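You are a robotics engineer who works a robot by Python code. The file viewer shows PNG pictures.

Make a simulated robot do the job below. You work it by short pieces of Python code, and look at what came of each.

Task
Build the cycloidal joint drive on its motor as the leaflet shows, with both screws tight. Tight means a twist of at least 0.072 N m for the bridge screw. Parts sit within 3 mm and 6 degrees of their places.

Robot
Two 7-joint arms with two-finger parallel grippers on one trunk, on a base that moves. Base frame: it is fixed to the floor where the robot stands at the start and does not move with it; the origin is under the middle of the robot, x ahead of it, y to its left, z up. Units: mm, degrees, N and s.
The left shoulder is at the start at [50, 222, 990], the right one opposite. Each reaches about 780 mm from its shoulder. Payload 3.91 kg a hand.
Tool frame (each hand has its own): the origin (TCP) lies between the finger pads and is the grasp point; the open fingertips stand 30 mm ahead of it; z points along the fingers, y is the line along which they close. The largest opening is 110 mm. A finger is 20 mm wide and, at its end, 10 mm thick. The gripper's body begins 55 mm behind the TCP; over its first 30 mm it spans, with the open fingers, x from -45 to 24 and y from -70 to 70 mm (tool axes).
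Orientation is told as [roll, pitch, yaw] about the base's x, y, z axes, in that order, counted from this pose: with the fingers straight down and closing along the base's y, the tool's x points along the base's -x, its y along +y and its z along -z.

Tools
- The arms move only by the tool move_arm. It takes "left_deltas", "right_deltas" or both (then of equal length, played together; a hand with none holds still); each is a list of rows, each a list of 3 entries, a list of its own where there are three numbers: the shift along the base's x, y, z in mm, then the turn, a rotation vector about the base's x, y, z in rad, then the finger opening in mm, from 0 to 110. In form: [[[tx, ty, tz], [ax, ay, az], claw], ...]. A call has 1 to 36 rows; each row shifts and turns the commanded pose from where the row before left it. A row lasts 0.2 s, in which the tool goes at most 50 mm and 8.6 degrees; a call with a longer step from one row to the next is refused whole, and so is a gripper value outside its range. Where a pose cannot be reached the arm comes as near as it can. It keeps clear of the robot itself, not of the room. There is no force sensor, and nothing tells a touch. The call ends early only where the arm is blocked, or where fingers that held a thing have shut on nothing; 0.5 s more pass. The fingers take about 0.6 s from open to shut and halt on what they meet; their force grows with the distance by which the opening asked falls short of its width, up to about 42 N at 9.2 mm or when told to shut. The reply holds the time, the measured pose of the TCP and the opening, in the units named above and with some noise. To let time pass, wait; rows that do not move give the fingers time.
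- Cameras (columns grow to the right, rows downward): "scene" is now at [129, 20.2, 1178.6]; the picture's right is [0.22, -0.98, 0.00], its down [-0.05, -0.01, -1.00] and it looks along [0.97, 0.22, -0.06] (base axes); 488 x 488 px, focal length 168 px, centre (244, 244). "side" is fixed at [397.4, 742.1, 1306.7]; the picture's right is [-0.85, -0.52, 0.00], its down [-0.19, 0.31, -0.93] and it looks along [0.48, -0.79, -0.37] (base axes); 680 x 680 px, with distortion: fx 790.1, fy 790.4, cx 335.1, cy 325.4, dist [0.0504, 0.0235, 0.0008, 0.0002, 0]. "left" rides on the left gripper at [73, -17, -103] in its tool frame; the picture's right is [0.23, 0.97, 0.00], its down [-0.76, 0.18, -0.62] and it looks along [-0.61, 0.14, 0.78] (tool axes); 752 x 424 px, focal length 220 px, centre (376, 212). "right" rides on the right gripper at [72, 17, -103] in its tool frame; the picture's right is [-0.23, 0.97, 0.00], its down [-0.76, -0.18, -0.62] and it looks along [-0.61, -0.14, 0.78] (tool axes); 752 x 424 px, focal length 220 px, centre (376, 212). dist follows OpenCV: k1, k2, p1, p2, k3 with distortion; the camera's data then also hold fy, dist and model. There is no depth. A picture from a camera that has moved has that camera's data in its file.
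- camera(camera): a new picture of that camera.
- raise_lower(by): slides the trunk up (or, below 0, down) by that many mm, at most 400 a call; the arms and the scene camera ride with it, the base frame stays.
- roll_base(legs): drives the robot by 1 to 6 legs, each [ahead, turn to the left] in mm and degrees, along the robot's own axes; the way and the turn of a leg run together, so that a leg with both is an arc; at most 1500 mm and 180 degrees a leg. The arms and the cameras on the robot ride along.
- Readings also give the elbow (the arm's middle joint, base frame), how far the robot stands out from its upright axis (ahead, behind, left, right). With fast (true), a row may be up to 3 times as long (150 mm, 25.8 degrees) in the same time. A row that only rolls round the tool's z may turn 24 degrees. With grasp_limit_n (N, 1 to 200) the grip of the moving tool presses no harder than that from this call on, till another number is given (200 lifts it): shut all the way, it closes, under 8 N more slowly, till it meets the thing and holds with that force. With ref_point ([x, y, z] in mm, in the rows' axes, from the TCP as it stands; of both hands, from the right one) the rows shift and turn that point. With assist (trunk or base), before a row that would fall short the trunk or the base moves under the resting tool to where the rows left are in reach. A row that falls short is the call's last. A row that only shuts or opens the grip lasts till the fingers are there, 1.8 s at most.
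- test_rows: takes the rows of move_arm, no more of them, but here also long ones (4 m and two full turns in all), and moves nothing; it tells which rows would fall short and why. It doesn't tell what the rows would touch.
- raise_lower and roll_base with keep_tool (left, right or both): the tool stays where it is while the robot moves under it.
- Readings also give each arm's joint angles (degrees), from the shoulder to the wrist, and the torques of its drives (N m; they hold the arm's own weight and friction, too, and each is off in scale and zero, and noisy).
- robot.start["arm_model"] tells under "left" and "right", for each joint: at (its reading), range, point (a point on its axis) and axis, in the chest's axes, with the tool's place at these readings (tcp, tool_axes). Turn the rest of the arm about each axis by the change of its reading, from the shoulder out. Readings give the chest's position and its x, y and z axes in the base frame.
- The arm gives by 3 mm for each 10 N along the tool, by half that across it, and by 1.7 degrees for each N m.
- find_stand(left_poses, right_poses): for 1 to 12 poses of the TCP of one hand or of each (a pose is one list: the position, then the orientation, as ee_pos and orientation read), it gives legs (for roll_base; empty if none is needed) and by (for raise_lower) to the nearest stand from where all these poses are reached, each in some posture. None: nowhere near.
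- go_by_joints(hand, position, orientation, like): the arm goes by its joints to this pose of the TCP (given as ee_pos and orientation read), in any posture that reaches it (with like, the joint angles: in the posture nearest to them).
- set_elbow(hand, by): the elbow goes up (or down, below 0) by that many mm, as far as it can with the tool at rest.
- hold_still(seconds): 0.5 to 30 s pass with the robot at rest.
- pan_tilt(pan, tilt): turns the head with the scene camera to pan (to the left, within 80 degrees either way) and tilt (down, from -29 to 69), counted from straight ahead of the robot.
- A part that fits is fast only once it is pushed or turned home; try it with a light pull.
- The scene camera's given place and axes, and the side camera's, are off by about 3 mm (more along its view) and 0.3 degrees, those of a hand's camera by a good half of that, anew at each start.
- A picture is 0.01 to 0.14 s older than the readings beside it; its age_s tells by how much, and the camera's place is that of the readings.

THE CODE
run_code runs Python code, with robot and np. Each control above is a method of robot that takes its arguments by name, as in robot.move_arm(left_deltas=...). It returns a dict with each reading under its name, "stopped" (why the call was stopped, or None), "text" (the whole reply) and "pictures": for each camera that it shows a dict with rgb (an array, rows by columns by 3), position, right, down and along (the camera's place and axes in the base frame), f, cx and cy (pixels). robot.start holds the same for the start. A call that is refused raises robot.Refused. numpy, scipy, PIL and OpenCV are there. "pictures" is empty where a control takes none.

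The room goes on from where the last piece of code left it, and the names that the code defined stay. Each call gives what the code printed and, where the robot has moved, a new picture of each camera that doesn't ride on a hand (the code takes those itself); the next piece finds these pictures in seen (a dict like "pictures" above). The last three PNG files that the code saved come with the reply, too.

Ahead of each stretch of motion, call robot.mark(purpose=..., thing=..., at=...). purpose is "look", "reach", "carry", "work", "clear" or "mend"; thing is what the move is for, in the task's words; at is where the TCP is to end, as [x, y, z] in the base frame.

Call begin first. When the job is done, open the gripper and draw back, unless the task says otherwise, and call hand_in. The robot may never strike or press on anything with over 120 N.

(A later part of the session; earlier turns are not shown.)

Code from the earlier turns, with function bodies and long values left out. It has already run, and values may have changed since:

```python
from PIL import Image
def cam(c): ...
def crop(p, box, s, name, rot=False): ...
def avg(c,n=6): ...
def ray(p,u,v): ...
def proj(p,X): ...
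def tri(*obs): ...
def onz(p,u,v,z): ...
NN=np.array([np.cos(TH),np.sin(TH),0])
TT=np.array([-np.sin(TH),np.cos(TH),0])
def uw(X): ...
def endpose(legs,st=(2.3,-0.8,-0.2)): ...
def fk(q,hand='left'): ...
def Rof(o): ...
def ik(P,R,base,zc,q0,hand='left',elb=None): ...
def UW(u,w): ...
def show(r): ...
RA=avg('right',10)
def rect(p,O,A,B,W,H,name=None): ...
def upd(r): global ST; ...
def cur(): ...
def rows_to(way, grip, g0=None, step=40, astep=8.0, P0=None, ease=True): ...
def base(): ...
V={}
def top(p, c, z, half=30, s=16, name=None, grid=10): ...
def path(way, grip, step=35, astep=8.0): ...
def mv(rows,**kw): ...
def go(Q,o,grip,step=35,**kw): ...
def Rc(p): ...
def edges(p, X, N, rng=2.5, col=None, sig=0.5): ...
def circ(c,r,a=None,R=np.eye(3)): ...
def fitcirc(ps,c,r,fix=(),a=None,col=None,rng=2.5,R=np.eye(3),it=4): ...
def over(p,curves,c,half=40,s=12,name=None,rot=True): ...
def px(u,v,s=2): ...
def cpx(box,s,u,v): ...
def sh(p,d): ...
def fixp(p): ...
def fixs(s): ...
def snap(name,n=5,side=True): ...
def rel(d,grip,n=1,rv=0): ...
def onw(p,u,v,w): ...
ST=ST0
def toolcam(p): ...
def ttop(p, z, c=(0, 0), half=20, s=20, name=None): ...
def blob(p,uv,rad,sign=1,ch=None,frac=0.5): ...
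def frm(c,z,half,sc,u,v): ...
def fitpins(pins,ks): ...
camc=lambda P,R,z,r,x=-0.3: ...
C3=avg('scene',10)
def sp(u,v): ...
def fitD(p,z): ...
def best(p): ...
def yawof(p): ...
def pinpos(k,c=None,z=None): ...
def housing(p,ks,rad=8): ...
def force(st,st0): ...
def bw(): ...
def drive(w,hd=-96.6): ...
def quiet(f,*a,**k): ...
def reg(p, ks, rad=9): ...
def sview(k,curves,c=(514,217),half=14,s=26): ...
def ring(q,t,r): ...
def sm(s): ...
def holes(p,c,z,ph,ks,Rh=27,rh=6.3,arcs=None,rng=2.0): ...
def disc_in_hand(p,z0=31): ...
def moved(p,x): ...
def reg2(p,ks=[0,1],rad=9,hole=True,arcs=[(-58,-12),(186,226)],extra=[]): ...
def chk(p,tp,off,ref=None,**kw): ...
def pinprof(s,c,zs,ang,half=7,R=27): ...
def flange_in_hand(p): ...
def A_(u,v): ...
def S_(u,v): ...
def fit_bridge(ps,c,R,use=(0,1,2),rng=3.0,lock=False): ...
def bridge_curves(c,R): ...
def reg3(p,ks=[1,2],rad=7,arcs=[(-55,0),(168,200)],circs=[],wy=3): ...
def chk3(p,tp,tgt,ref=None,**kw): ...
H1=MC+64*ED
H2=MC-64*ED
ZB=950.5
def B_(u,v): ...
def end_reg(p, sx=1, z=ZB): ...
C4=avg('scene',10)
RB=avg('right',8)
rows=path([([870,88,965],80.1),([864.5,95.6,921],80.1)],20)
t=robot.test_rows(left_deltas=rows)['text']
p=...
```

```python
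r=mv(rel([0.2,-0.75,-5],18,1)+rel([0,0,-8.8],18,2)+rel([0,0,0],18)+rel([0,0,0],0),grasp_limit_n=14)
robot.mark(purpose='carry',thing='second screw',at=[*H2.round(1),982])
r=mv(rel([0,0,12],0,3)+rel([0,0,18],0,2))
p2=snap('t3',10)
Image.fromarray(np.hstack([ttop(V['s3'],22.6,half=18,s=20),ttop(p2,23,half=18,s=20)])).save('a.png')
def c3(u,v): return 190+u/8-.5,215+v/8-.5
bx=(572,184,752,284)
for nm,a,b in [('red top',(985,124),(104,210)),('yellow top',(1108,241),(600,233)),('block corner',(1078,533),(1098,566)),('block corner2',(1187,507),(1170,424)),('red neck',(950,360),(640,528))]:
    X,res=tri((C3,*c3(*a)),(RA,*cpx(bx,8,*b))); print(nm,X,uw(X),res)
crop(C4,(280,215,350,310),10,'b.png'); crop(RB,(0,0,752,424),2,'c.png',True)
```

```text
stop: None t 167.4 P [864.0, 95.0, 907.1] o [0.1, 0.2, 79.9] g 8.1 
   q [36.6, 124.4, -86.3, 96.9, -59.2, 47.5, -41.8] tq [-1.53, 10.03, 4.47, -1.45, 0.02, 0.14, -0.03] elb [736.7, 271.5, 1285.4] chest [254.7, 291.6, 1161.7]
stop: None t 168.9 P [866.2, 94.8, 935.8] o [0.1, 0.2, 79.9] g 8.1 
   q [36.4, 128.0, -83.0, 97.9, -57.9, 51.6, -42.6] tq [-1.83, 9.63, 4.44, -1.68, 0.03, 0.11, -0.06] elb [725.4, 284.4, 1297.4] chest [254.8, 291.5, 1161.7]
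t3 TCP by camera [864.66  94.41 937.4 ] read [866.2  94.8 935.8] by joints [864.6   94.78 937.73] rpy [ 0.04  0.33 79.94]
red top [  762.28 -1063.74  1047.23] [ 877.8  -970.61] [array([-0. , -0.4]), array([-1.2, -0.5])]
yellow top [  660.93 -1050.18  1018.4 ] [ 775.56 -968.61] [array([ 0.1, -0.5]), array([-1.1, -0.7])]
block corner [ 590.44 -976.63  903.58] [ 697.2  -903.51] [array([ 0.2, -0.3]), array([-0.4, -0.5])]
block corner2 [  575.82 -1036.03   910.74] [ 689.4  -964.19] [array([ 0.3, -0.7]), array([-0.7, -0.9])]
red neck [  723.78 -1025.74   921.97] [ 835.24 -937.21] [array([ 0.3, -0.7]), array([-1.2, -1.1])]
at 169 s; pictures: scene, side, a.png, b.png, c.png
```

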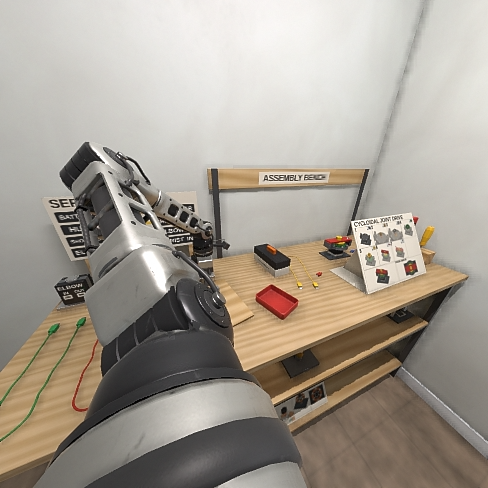

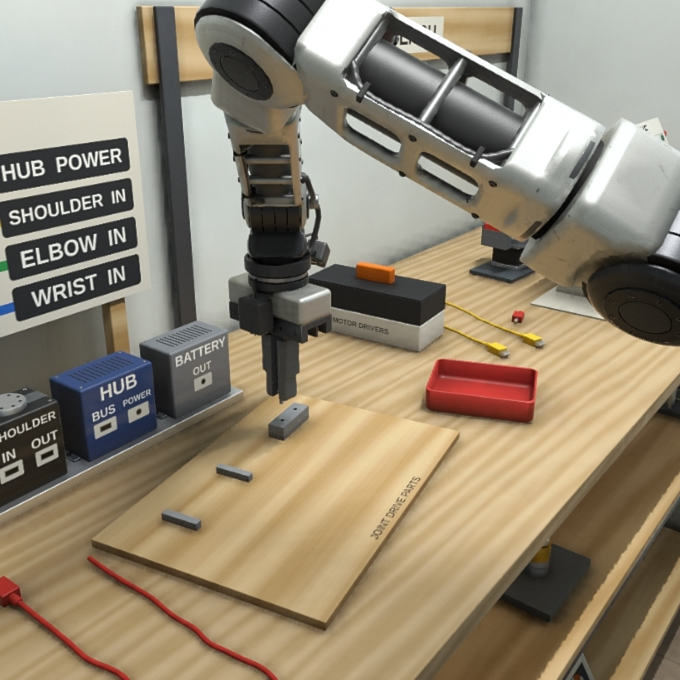

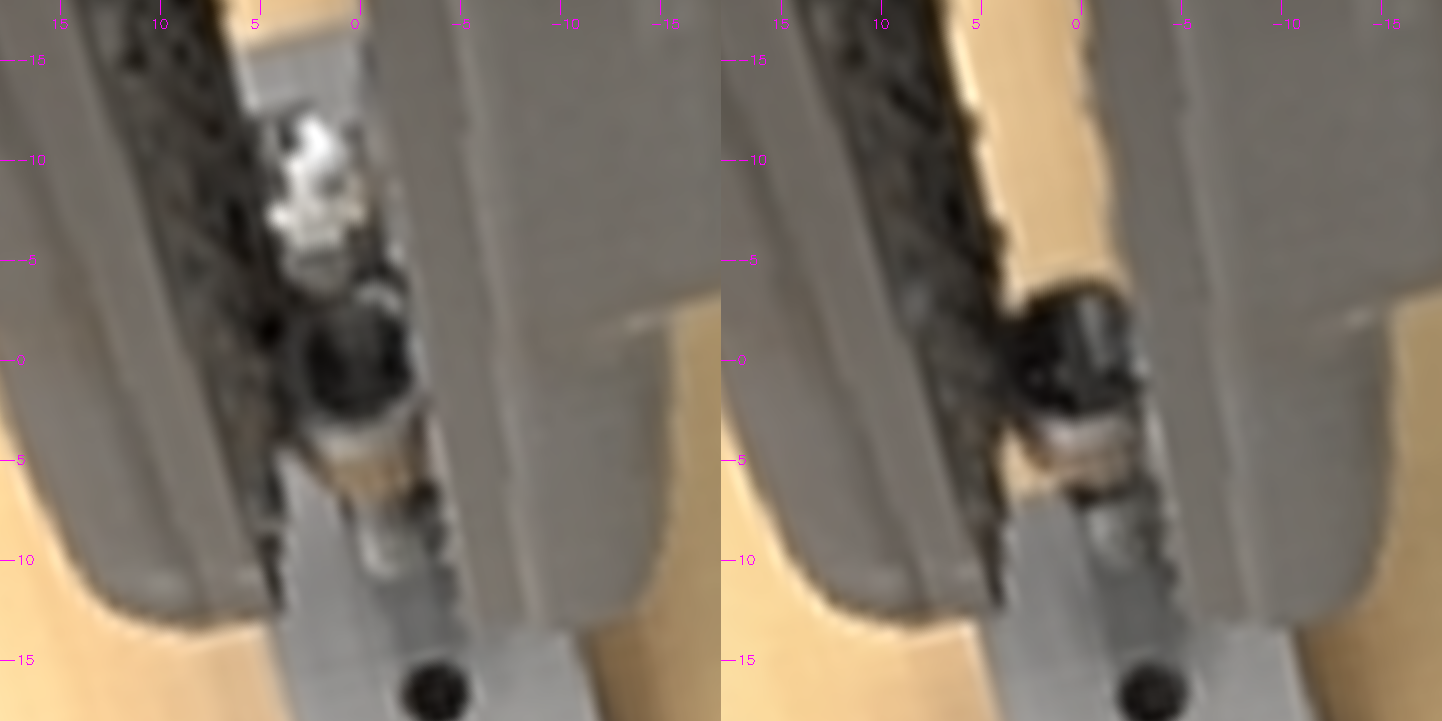

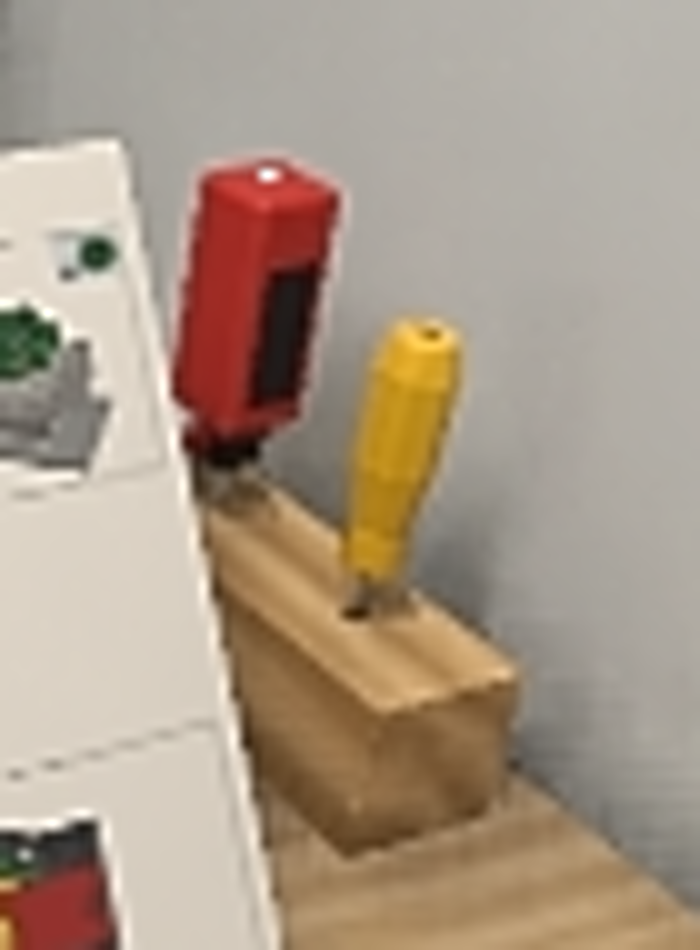

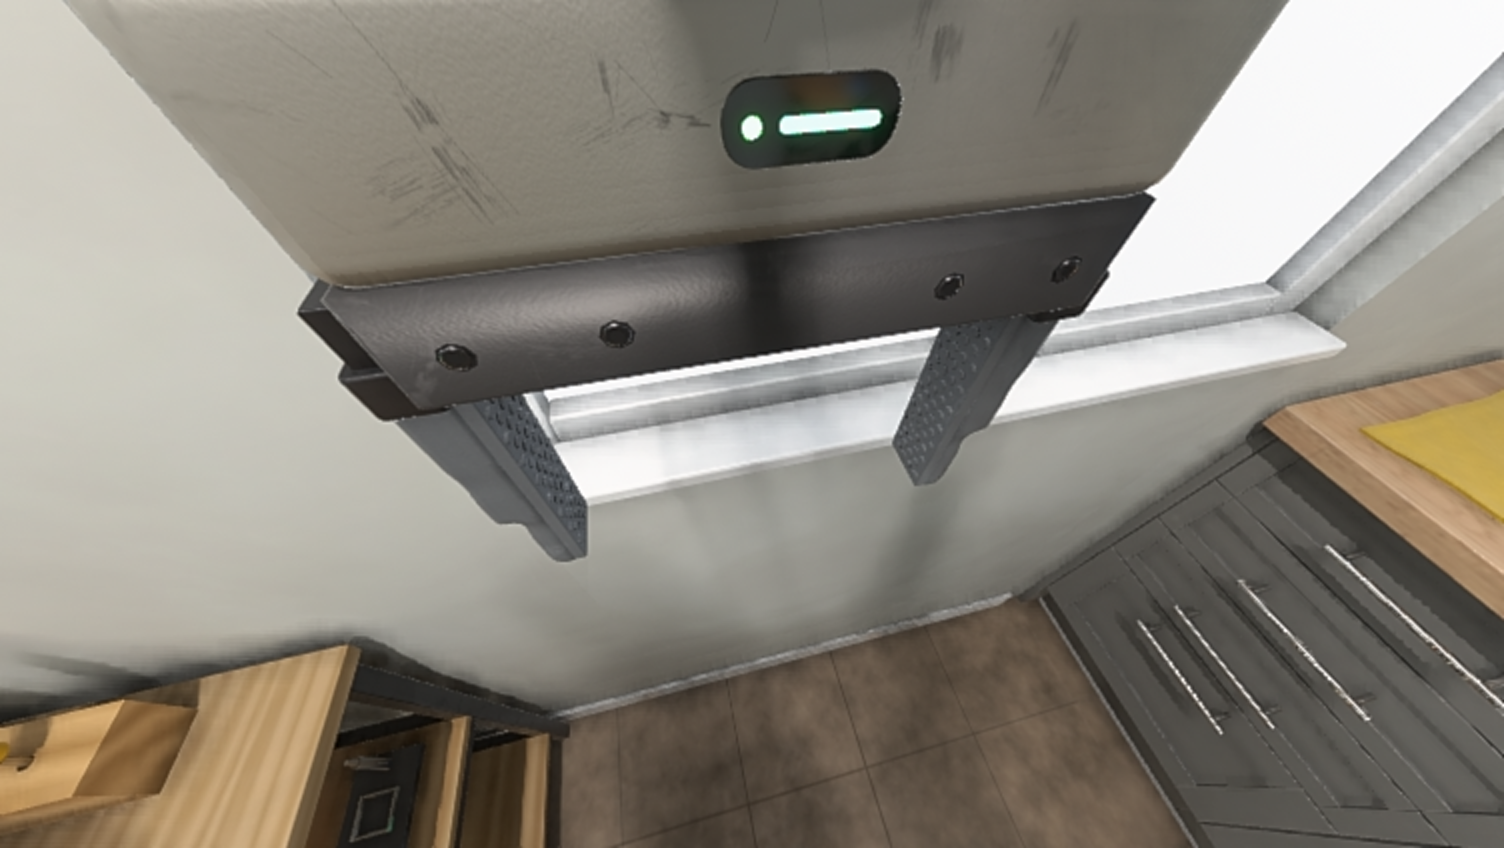

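```python
r=go([*UW(938,bw()[1]-185),1025],80.1,0,step=25)
drive(-305,-96.3)
r=go([*(H2+[0.2,0]),996],80.1,0,step=12)
p=snap('t4',8)
Image.fromarray(np.hstack([ttop(V['s4'],22.6,half=18,s=20),ttop(p,22.6,half=18,s=20)])).save('a.png')
top(p,[870,-620],ZB,50,9,'b.png'); over(sm(p['side']),[],(497,216),25,18,'c.png',rot=False);
```

```text
stop: None t 170.6 P [944.6, 27.0, 1025.7] o [0.0, -0.4, 80.3] g 8.1 
   q [28.4, 116.5, -59.0, 65.2, -56.7, 77.3, -50.6] tq [0.04, 12.63, 5.12, -1.93, -0.06, 0.07, 0.0] elb [750.4, 229.8, 1269.5] chest [254.7, 291.6, 1161.7]
drive None [180.8, -330.9, -96.5] [ 217.1  -308.31] TCP [872.4, -592.5, 1025.0] [-0.1, -0.3, 80.5] g 8.1 elb [672.4, -390.0, 1271.1]
stop: None t 175.3 P [875.4, -593.8, 996.3] o [0.2, 0.4, 80.1] g 8.1 
   q [29.3, 113.9, -62.4, 64.4, -56.4, 73.7, -51.8] tq [0.43, 12.74, 4.89, -2.15, 0.02, 0.1, -0.06] elb [676.2, -394.6, 1257.0] chest [182.1, -330.0, 1161.6]
t4 TCP by camera [ 874.72 -593.57  996.64] read [ 875.4 -593.8  996.3] by joints [ 877.18 -593.76  996.97] rpy [ 0.26  0.35 80.13]
at 175 s; pictures: scene, side, a.png, b.png, c.png
```

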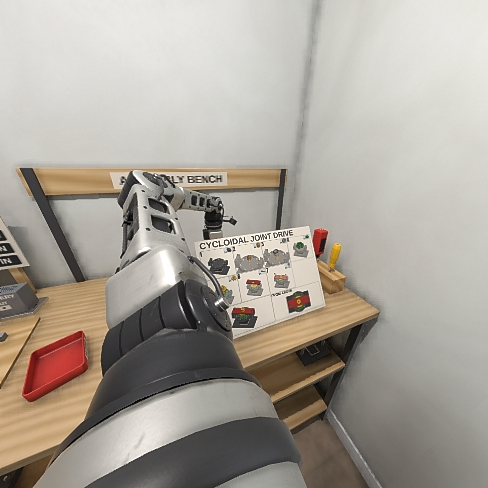

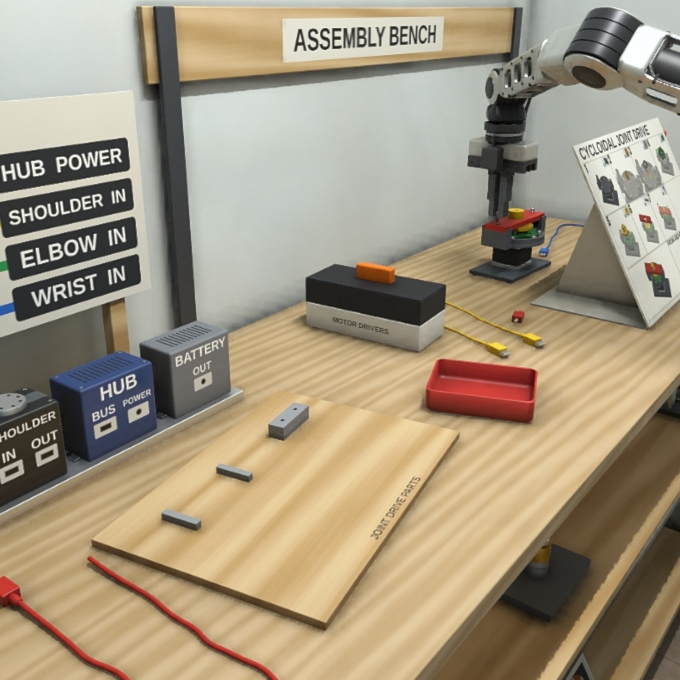

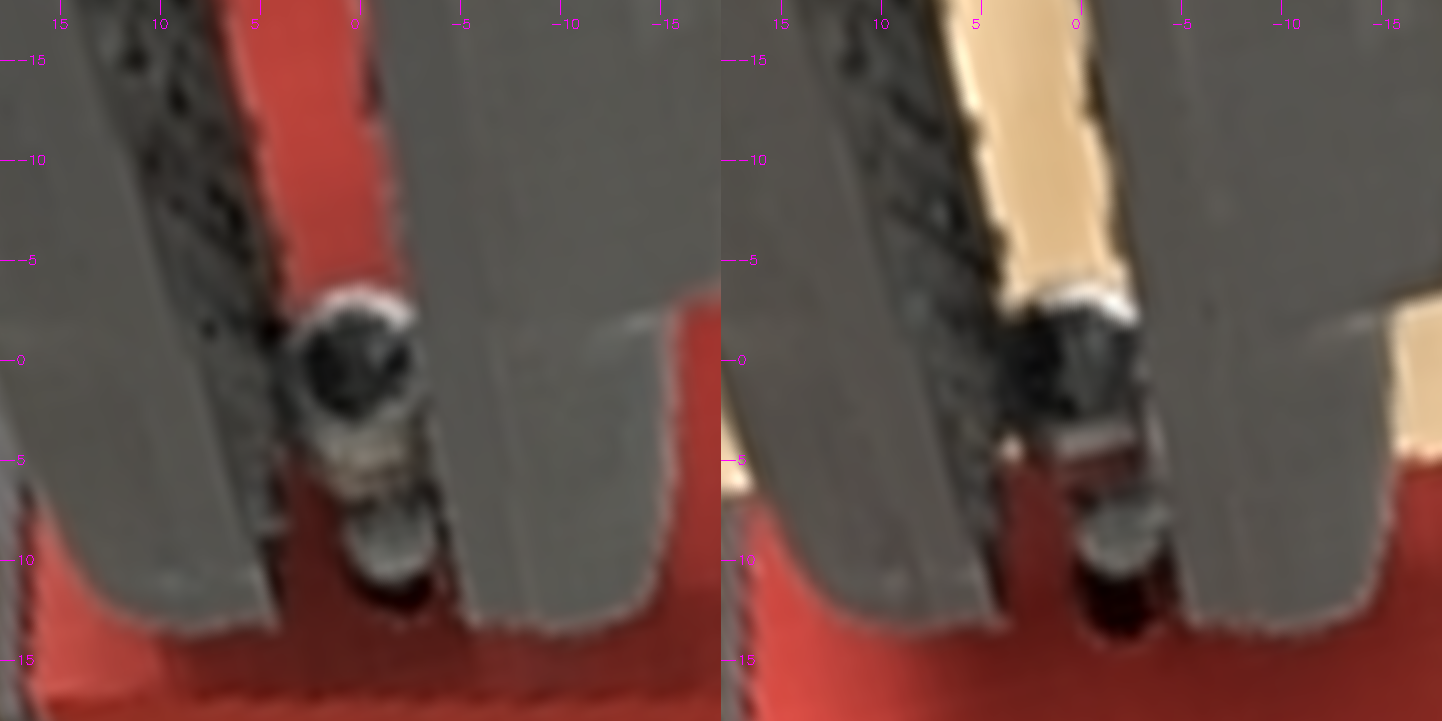

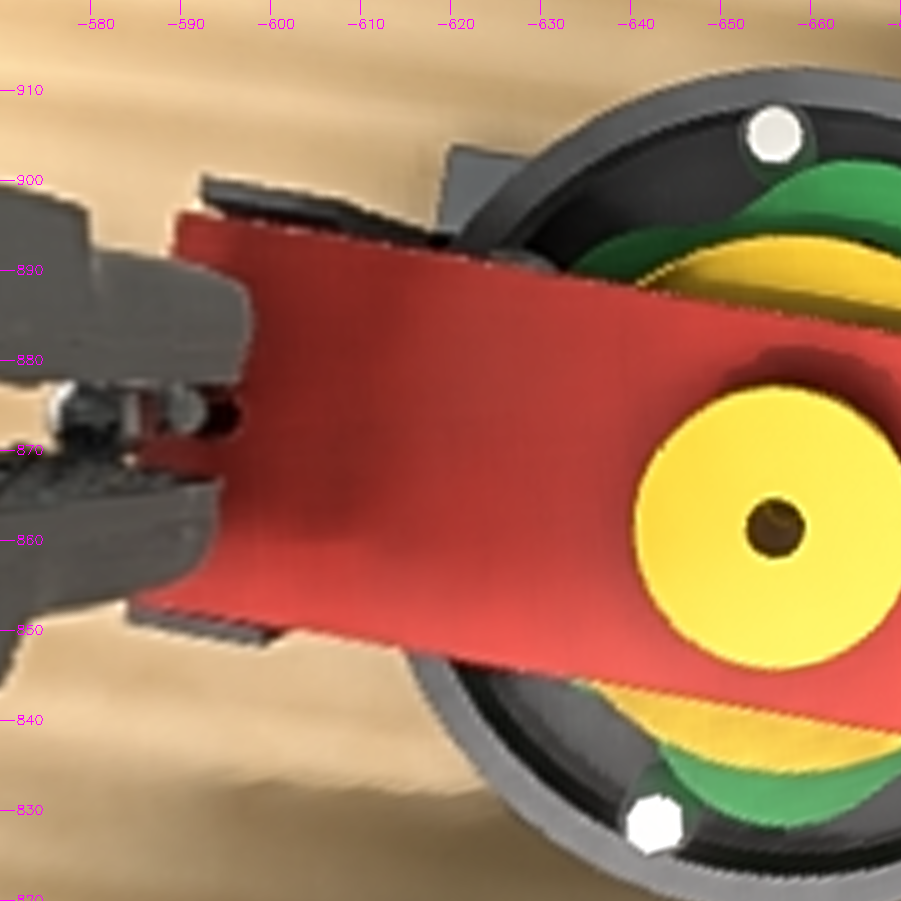

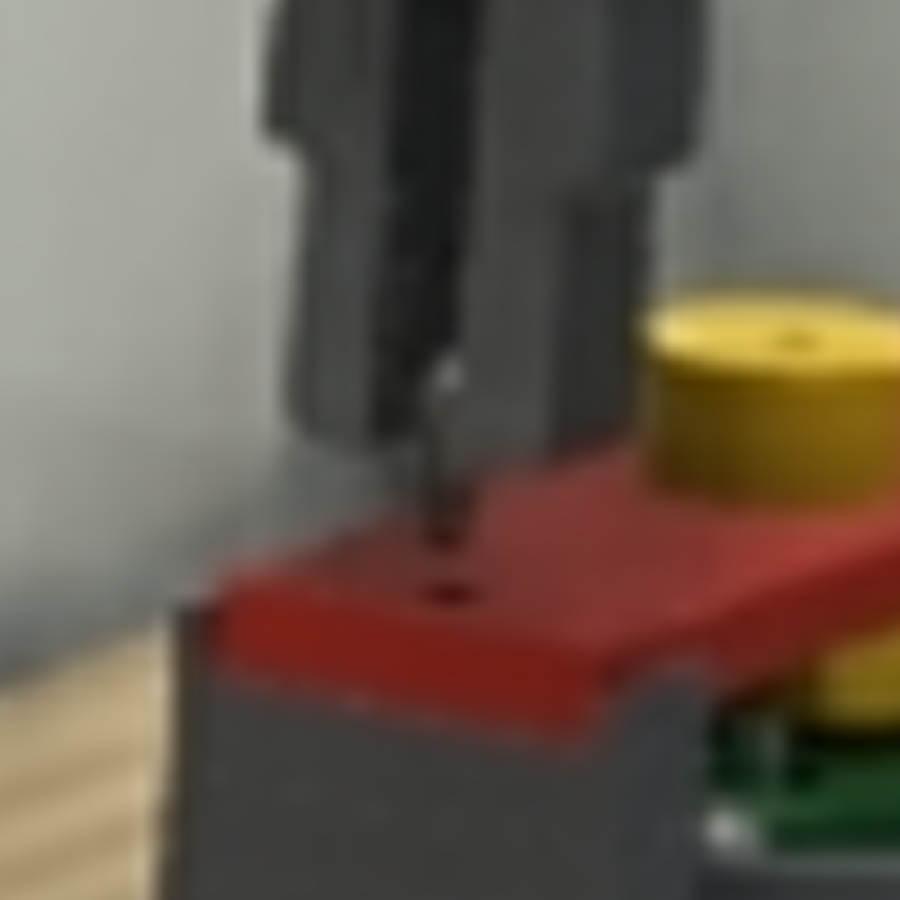

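```python
r=mv(rel([-0.8,-0.25,-4],0,2))
p=snap('t5',8)
Image.fromarray(np.hstack([ttop(V['s5'],42,half=12,s=28),ttop(p,42,half=12,s=28)])).save('a.png'); over(sm(p['side']),[],(497,218),18,24,'c.png',rot=False);
```

```text
stop: None t 175.9 P [873.9, -593.8, 993.3] o [0.2, 0.3, 80.1] g 8.1 
   q [29.4, 113.8, -63.0, 64.9, -56.4, 73.1, -51.6] tq [0.85, 13.25, 4.79, -1.83, 0.07, 0.07, 0.0] elb [677.0, -394.5, 1254.6] chest [182.0, -330.0, 1161.6]
t5 TCP by camera [ 874.47 -593.75  993.17] read [ 873.9 -593.8  993.3] by joints [ 875.88 -593.32  992.85] rpy [ 0.1  0.2 80.1]
at 176 s; pictures: scene, side, a.png, c.png
```

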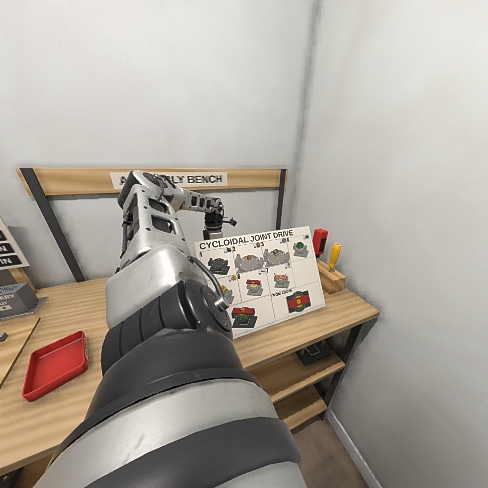

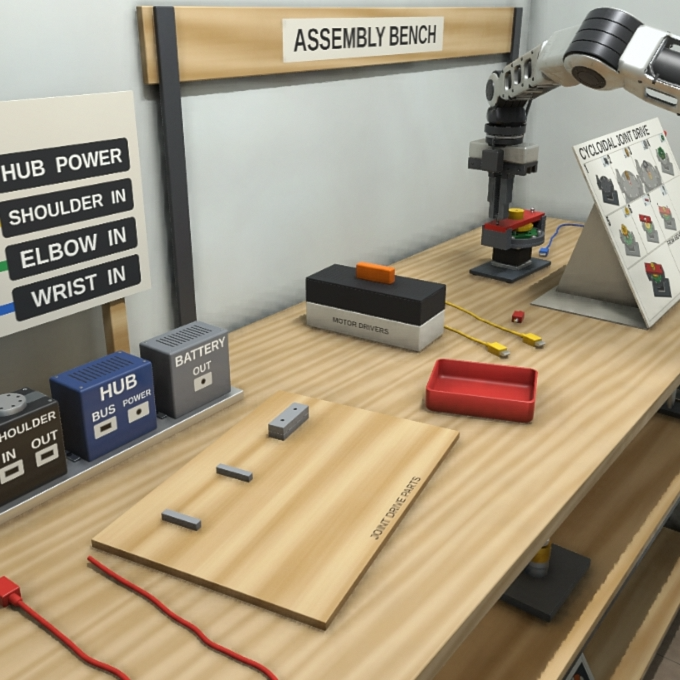

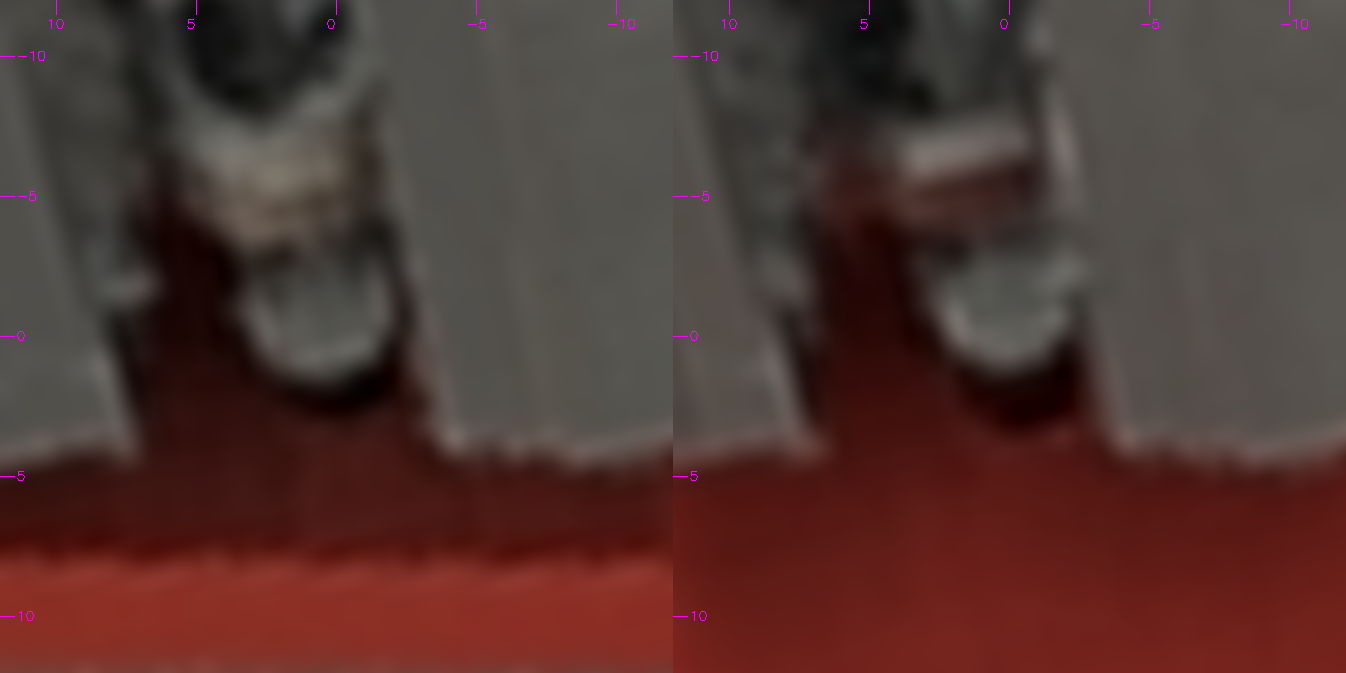

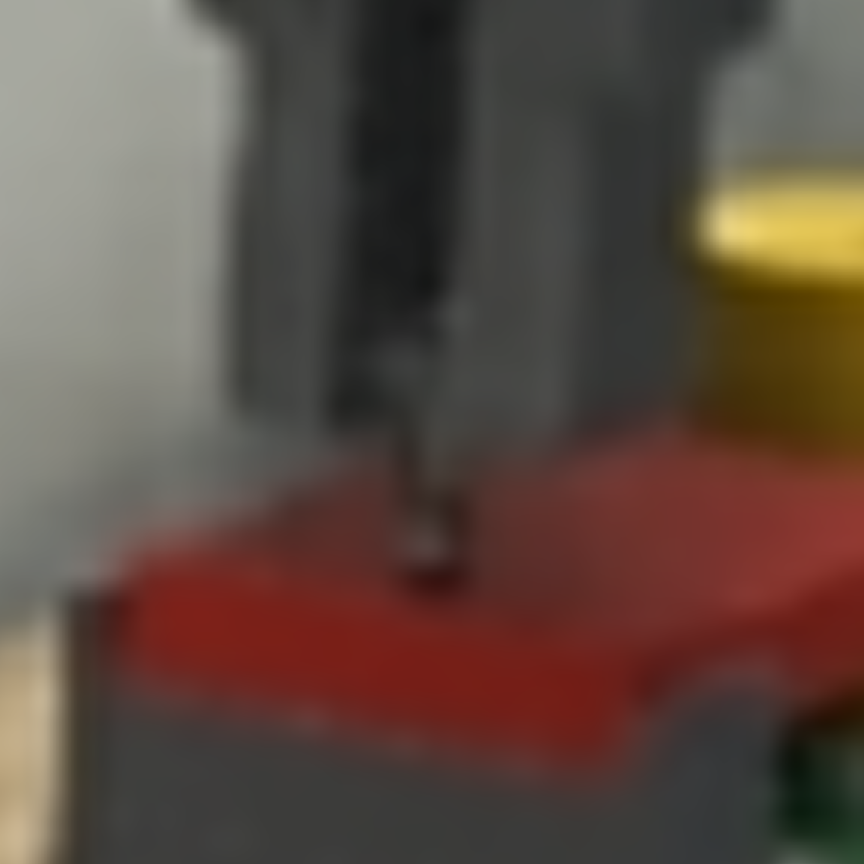

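```python
robot.mark(purpose='work',thing='second screw',at=[*H2.round(1),981])
r=mv(rel([0.25,-0.5,-1.2],0,1)+rel([0,0,-5],0,3))
p=snap('t6',5); print('F',force(ST,V['t5']['st']))
if force(ST,V['t5']['st'])[2]<3:
    r=mv(rel([0,0,-6],0,3))
    p=snap('t7',8); print('F',force(ST,V['t5']['st']))
Image.fromarray(np.hstack([ttop(V['t6'],22.6,half=18,s=20),ttop(p,22.6,half=18,s=20)])).save('a.png'); over(sm(p['side']),[],(497,218),18,24,'c.png',rot=False);
```

```text
stop: None t 177.0 P [875.0, -594.0, 984.9] o [0.2, 0.3, 80.1] g 8.1 
   q [29.4, 113.1, -63.6, 64.6, -56.4, 72.3, -51.7] tq [0.89, 12.63, 4.79, -1.92, 0.07, 0.1, -0.07] elb [678.3, -400.3, 1253.0] chest [182.0, -330.0, 1161.6]
t6 TCP by camera [ 875.69 -594.28  985.73] read [ 875.  -594.   984.9] by joints [ 876.8  -594.06  986.02] rpy [ 0.22  0.19 80.09]
F [ 0.07 -0.01  0.52]
stop: None t 177.8 P [875.9, -594.4, 981.6] o [0.2, 0.3, 80.1] g 8.2 
   q [29.5, 112.8, -64.2, 64.7, -56.3, 71.7, -51.7] tq [0.81, 12.51, 4.43, -1.59, 0.13, -0.07, 0.01] elb [678.3, -395.8, 1250.0] chest [182.0, -330.0, 1161.6]
t7 TCP by camera [ 876.42 -594.19  981.05] read [ 875.9 -594.4  981.6] by joints [ 876.56 -593.91  981.51] rpy [ 0.15  0.24 80.08]
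F [-0.3   0.65  1.9 ]
at 178 s; pictures: scene, side, a.png, c.png
```

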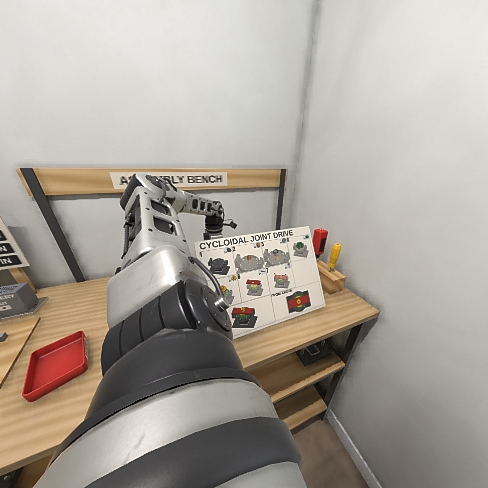

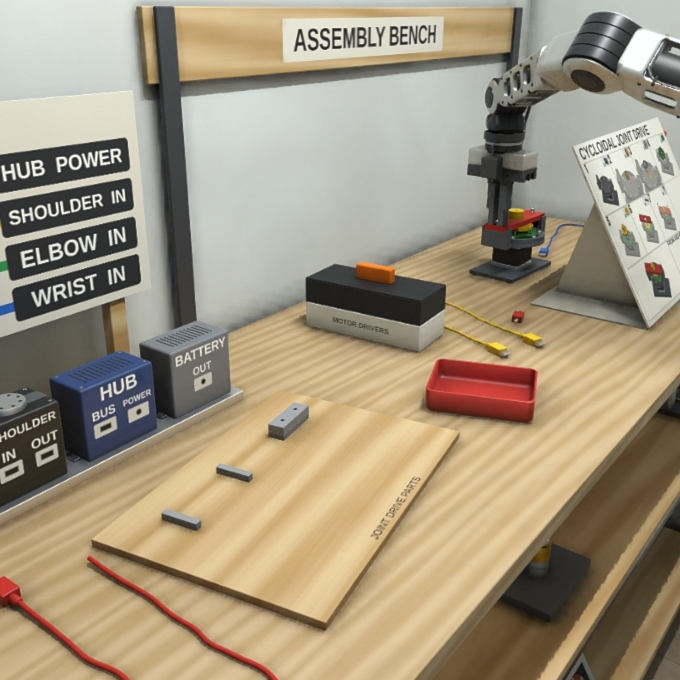

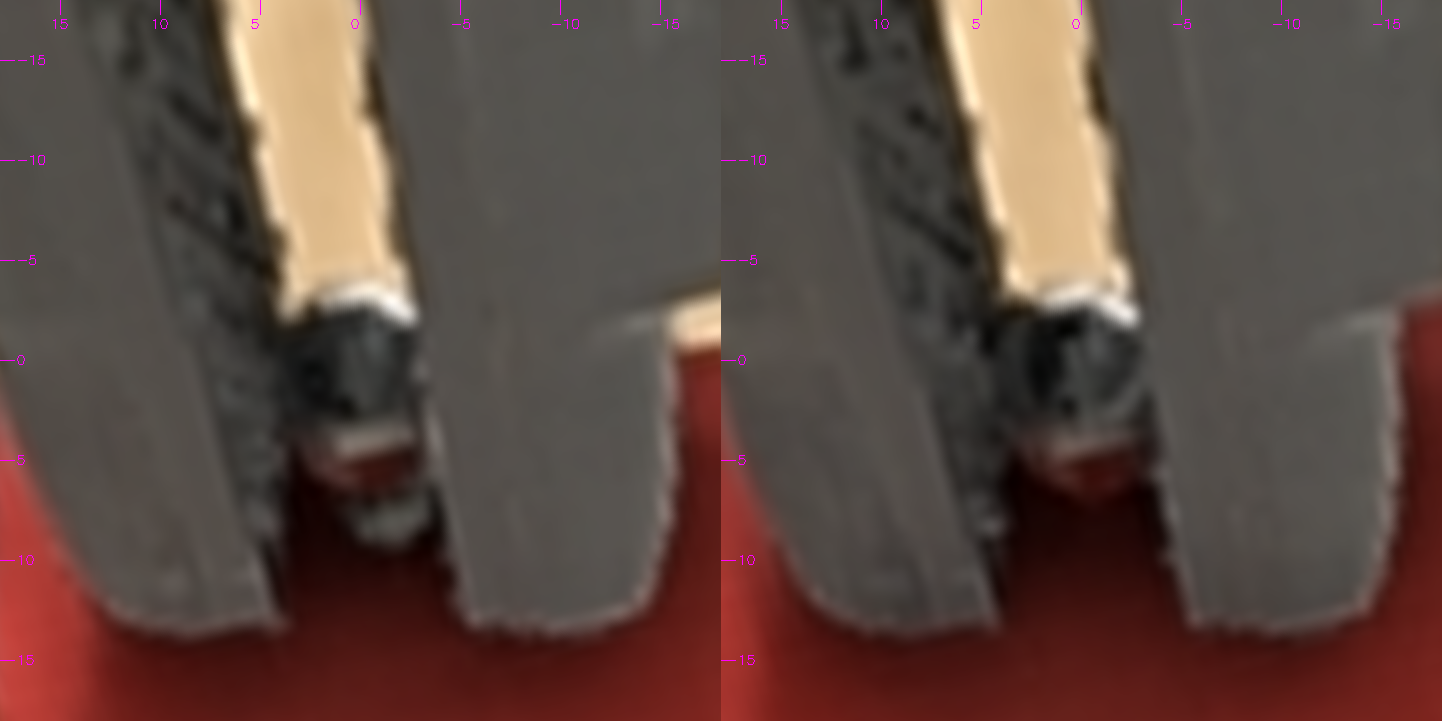

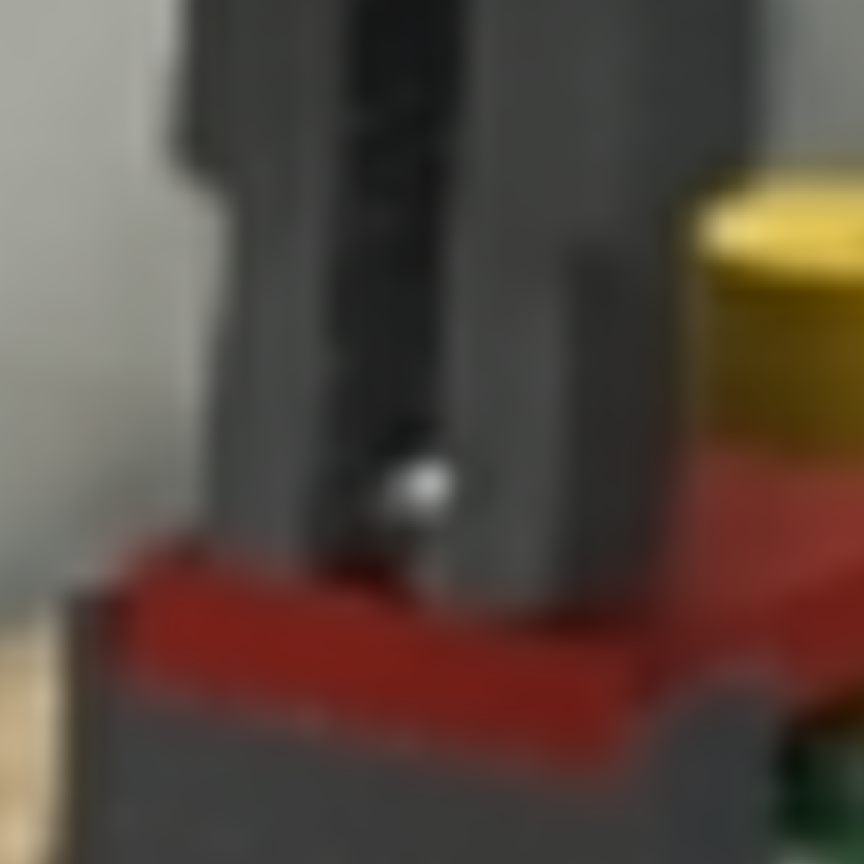

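```python
robot.mark(purpose='clear',thing='second screw',at=[876,-594,1020])
r=mv(rel([0,0,0],22)+rel([0,0,42],40,3))
p=snap('t8',8); C5=avg('scene',8)
top(p,[865,-655],ZB,85,6,'b.png'); over(sm(p['side']),[],(513,220),35,14,'c.png',rot=False)
DP=[*UW(860,-950),1000]
for wb in [-540,-600,-650]:
    for z in [1000,1130]:
        q,e,el=ik([*DP[:2],z],Rof([0,0,263.5]),[*UW(220,wb),-96.5],1161,np.array([22,110,-45,63,-62,80,140.]),elb=1300); print(wb,z,q,e,uw(el),el[2])
    for H in (H1,H2):
        q,e,el=ik([*H,1110],Rof([0,0,260]),[*UW(220,wb),-96.5],1161,np.array([22,110,-45,63,-62,80,130.]),elb=1300); print('   screw',q,e,uw(el),el[2])
for ah,lat,dz in [(-200,-200,-200),(-220,-120,-250),(-200,-250,-100)]:
    d=-ah*TT+lat*NN+[0,0,dz]
    print(ah,lat,dz,robot.test_rows(right_deltas=rel(d,110,20))['text'])
```

```text
stop: None t 179.3 P [874.0, -594.4, 1022.7] o [0.1, 0.3, 80.1] g 40.4 
   q [28.3, 115.8, -59.1, 64.2, -56.6, 76.8, -51.6] tq [-0.03, 13.15, 5.11, -1.76, 0.04, 0.22, -0.02] elb [674.8, -394.2, 1264.7] chest [181.9, -330.0, 1161.6]
t8 TCP by camera [ 875.41 -594.23 1022.53] read [ 874.  -594.4 1022.7] by joints [ 876.18 -593.83 1022.43] rpy [-0.06  0.28 80.12]
-540 1000 [-51.07 134.46 -21.4   47.45  -8.23  69.1  134.1 ] 0.00547759985435571 [ 659.75 -759.9 ] 1274.2098989982208
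-540 1130 [-43.3  134.04 -11.03  32.03 -22.48  91.08 137.14] 0.0021940220817376435 [ 658.83 -744.37] 1296.1110398714468
   screw [ 42.24 130.74 -65.77  68.   -57.55  87.84 119.76] 0.0001259272853481256 [ 679.66 -474.79] 1300.106627190094
   screw [ 49.47 138.4  -80.99  61.5  -54.97  87.81 101.36] 0.00017681543961091964 [ 654.63 -432.84] 1299.5004772823963
-600 1000 [-27.37 124.53 -21.96  65.12 -34.    64.96 143.5 ] 0.0006160543385255043 [ 691.66 -741.26] 1296.8373251336016
-600 1130 [-16.23 120.95  -2.83  54.81 -53.98  91.32 148.99] 0.00044160926678235877 [ 697.99 -711.81] 1301.587181248347
   screw [ 47.56 135.69 -73.05  67.95 -57.56  87.86 112.7 ] 0.00014109481502291155 [ 663.85 -506.64] 1300.0184202016846
   screw [ 50.37 140.02 -88.68  54.81 -51.26  87.78  90.87] 0.00030167418858300304 [ 648.79 -484.51] 1298.6354121275801
-650 1000 [ -6.14 120.09 -33.33  75.44 -46.62  65.24 147.78] 0.0002270042558607813 [ 705.27 -731.62] 1298.1296508164164
-650 1130 [  5.12 118.83 -17.37  66.32 -59.3   91.85 151.05] 0.00022467960361503267 [ 705.85 -706.74] 1300.4867683325588
   screw [ 50.17 139.03 -78.51  65.76 -56.8   87.86 105.68] 0.0001556255220053512 [ 652.19 -539.84] 1299.793655097912
   screw [ 49.43 138.99 -98.22  45.73 -43.73  87.83  79.98] 0.0007662241409759696 [ 652.48 -537.38] 1296.4429481546676
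-200 -200 -200 every row is in reach
-220 -120 -250 right hand would fall short: row 20 (row 20: joint 4 at its end (1 is at the shoulder); short by 20.0 mm and 0.0 degrees; the last pose is in reach with the trunk moved by -50.0 mm; with assist the robot looks for a place from which the rows are in reach)
-200 -250 -100 right hand would fall short: row 19, 20 (row 19: joint 1, 6 at its end (1 is at the shoulder); short by 8.0 mm and 0.0 degrees; another posture of the arm reaches the last pose; with assist the robot looks for a place from which the rows are in reach)
at 179 s; pictures: scene, side, b.png, c.png
```

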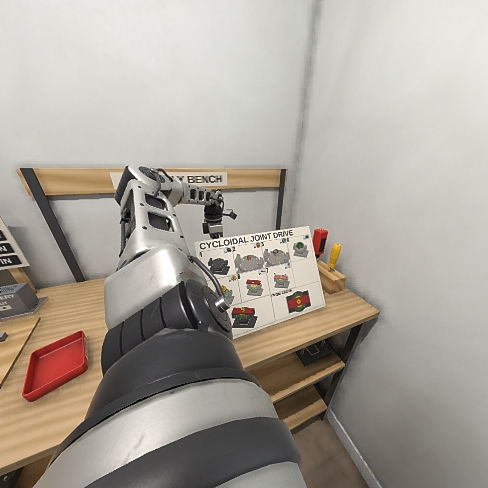

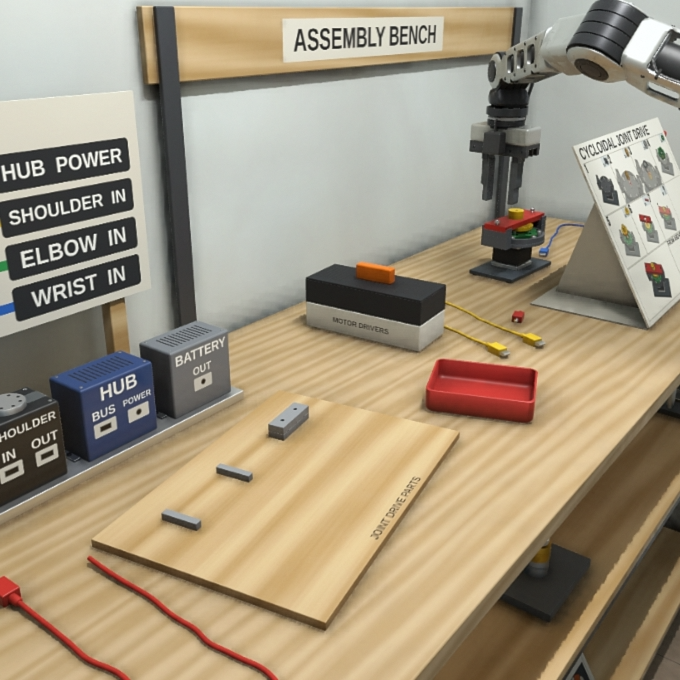

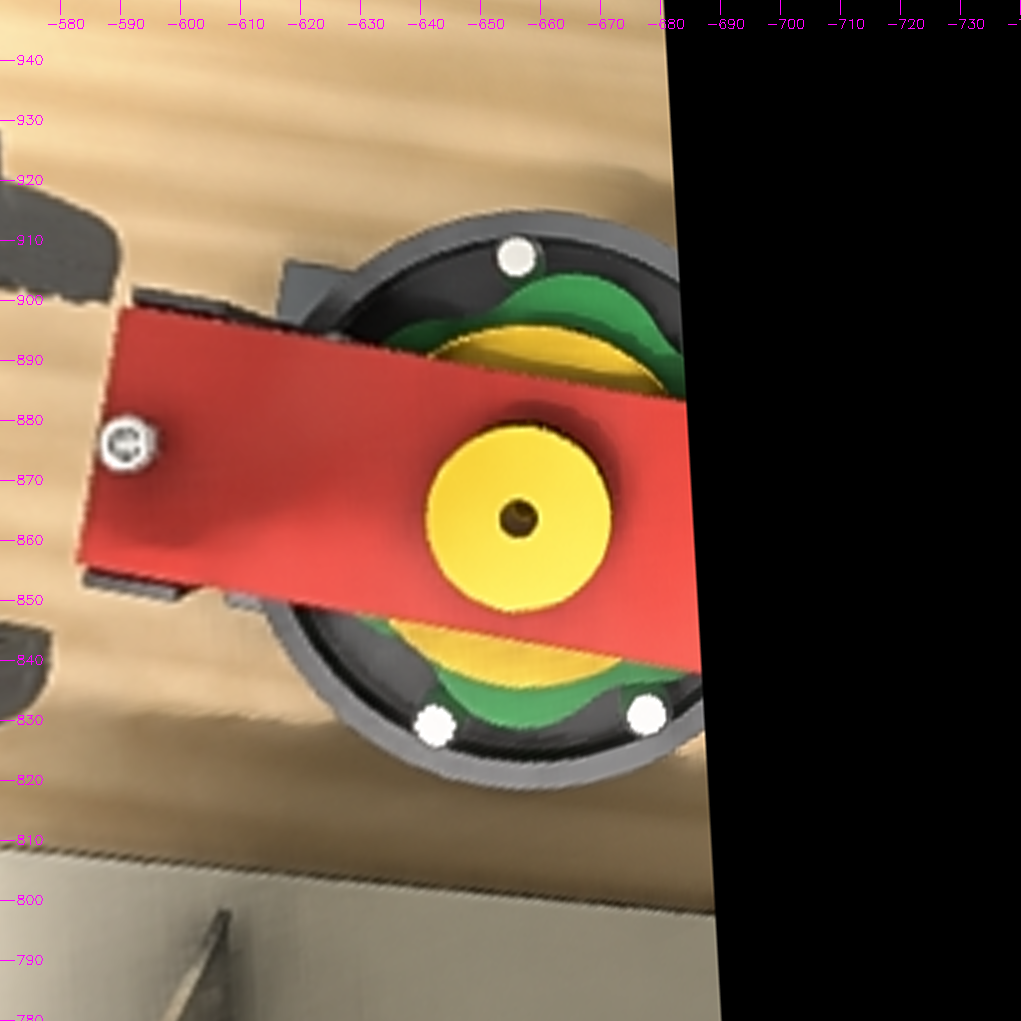

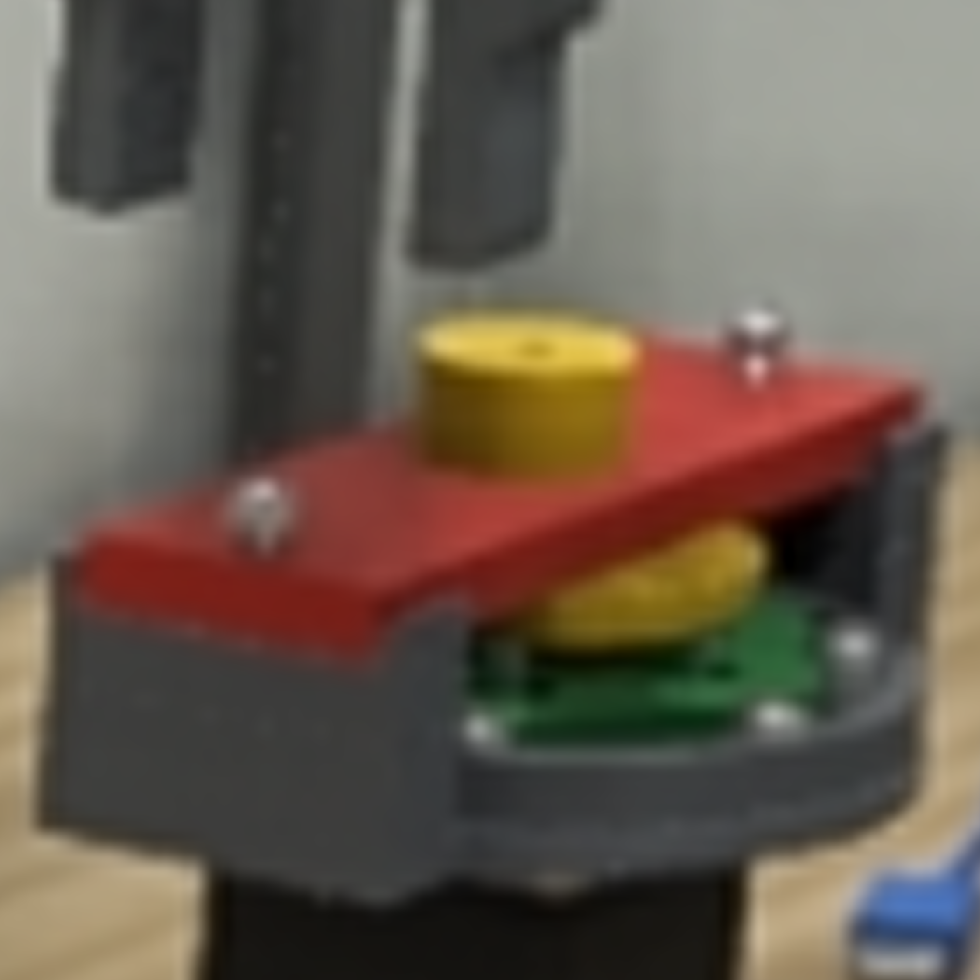

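```python
robot.mark(purpose='reach',thing='power screwdriver',at=[747,-1041,1005])
L=path([([*UW(895,bw()[1]-245),1150],263.5,183)],70)
Rr=rel(200*TT-200*NN+[0,0,-200],110,len(L))
t=robot.test_rows(left_deltas=L,right_deltas=Rr)['text']; print(len(L),t)
if t.startswith('every'):
    r=mv(L,right_deltas=Rr); print(r['stands out'],r['right_ee_pos'],r['right_elbow'])
```

```text
23 every row is in reach
stop: None t 184.3 P [826.4, -650.9, 1149.4] o [0.2, 0.0, -96.3] g 70.1 
   q [-9.1, 138.2, -51.1, 60.3, -17.2, 80.2, 122.7] tq [3.0, 12.07, 2.28, -4.39, -0.05, 0.1, -0.09] elb [598.3, -479.7, 1368.0] chest [181.9, -330.0, 1161.5]
[307.0, 293.0, 735.0, 580.0] [-153.3, -551.2, 1091.5] [-343.2, -352.9, 1189.2]
at 184 s; pictures: scene, side
```

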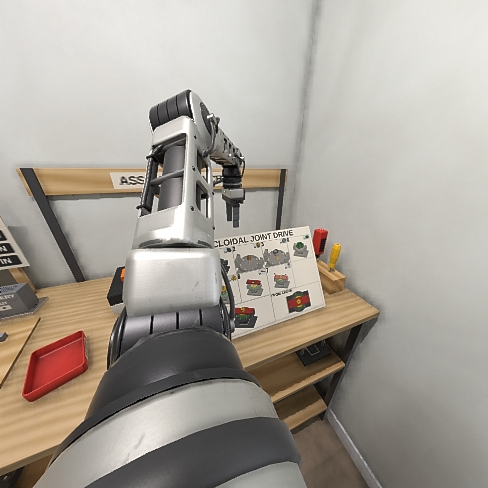

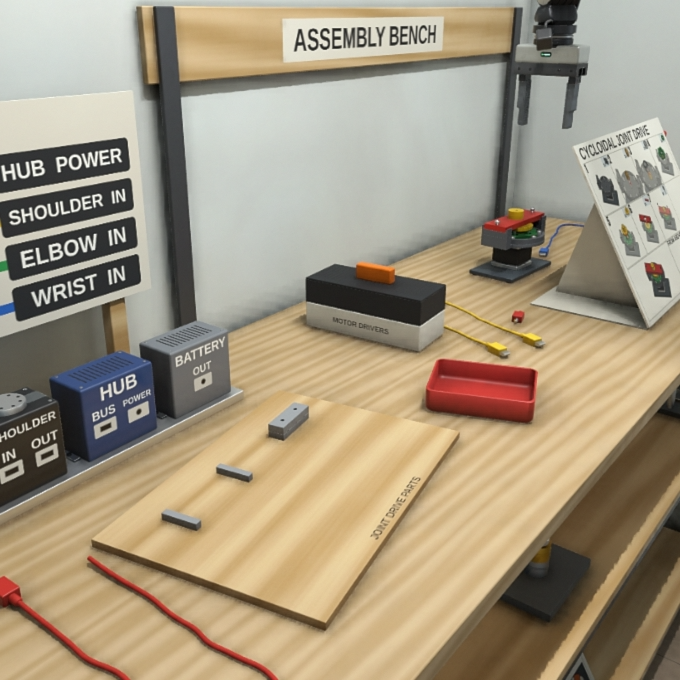

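```python
p0=snap('w0',6)
drive(-610,-96.5)
p=snap('w1',8); C6=avg('scene',8)
crop(p,(0,0,752,424),2,'a.png',True); crop(C6,(180,170,360,350),6,'b.png'); crop(p0,(200,0,560,260),4,'c.png',True)
```

```text
w0 TCP by camera [ 827.28 -651.63 1148.56] read [ 826.4 -650.9 1149.4] by joints [ 827.76 -651.82 1149.25] rpy [  0.21   0.08 -96.18]
drive None [148.1, -631.3, -96.8] [ 218.61 -610.48] TCP [792.5, -948.6, 1148.4] [-0.1, -0.3, -96.4] g 70.1 elb [564.2, -771.8, 1366.7]
w1 TCP by camera [ 792.68 -948.89 1150.36] read [ 792.5 -948.6 1148.4] by joints [ 793.13 -949.13 1149.18] rpy [ -0.01  -0.36 -96.28]
at 187 s; pictures: scene, side, a.png, b.png, c.png
```

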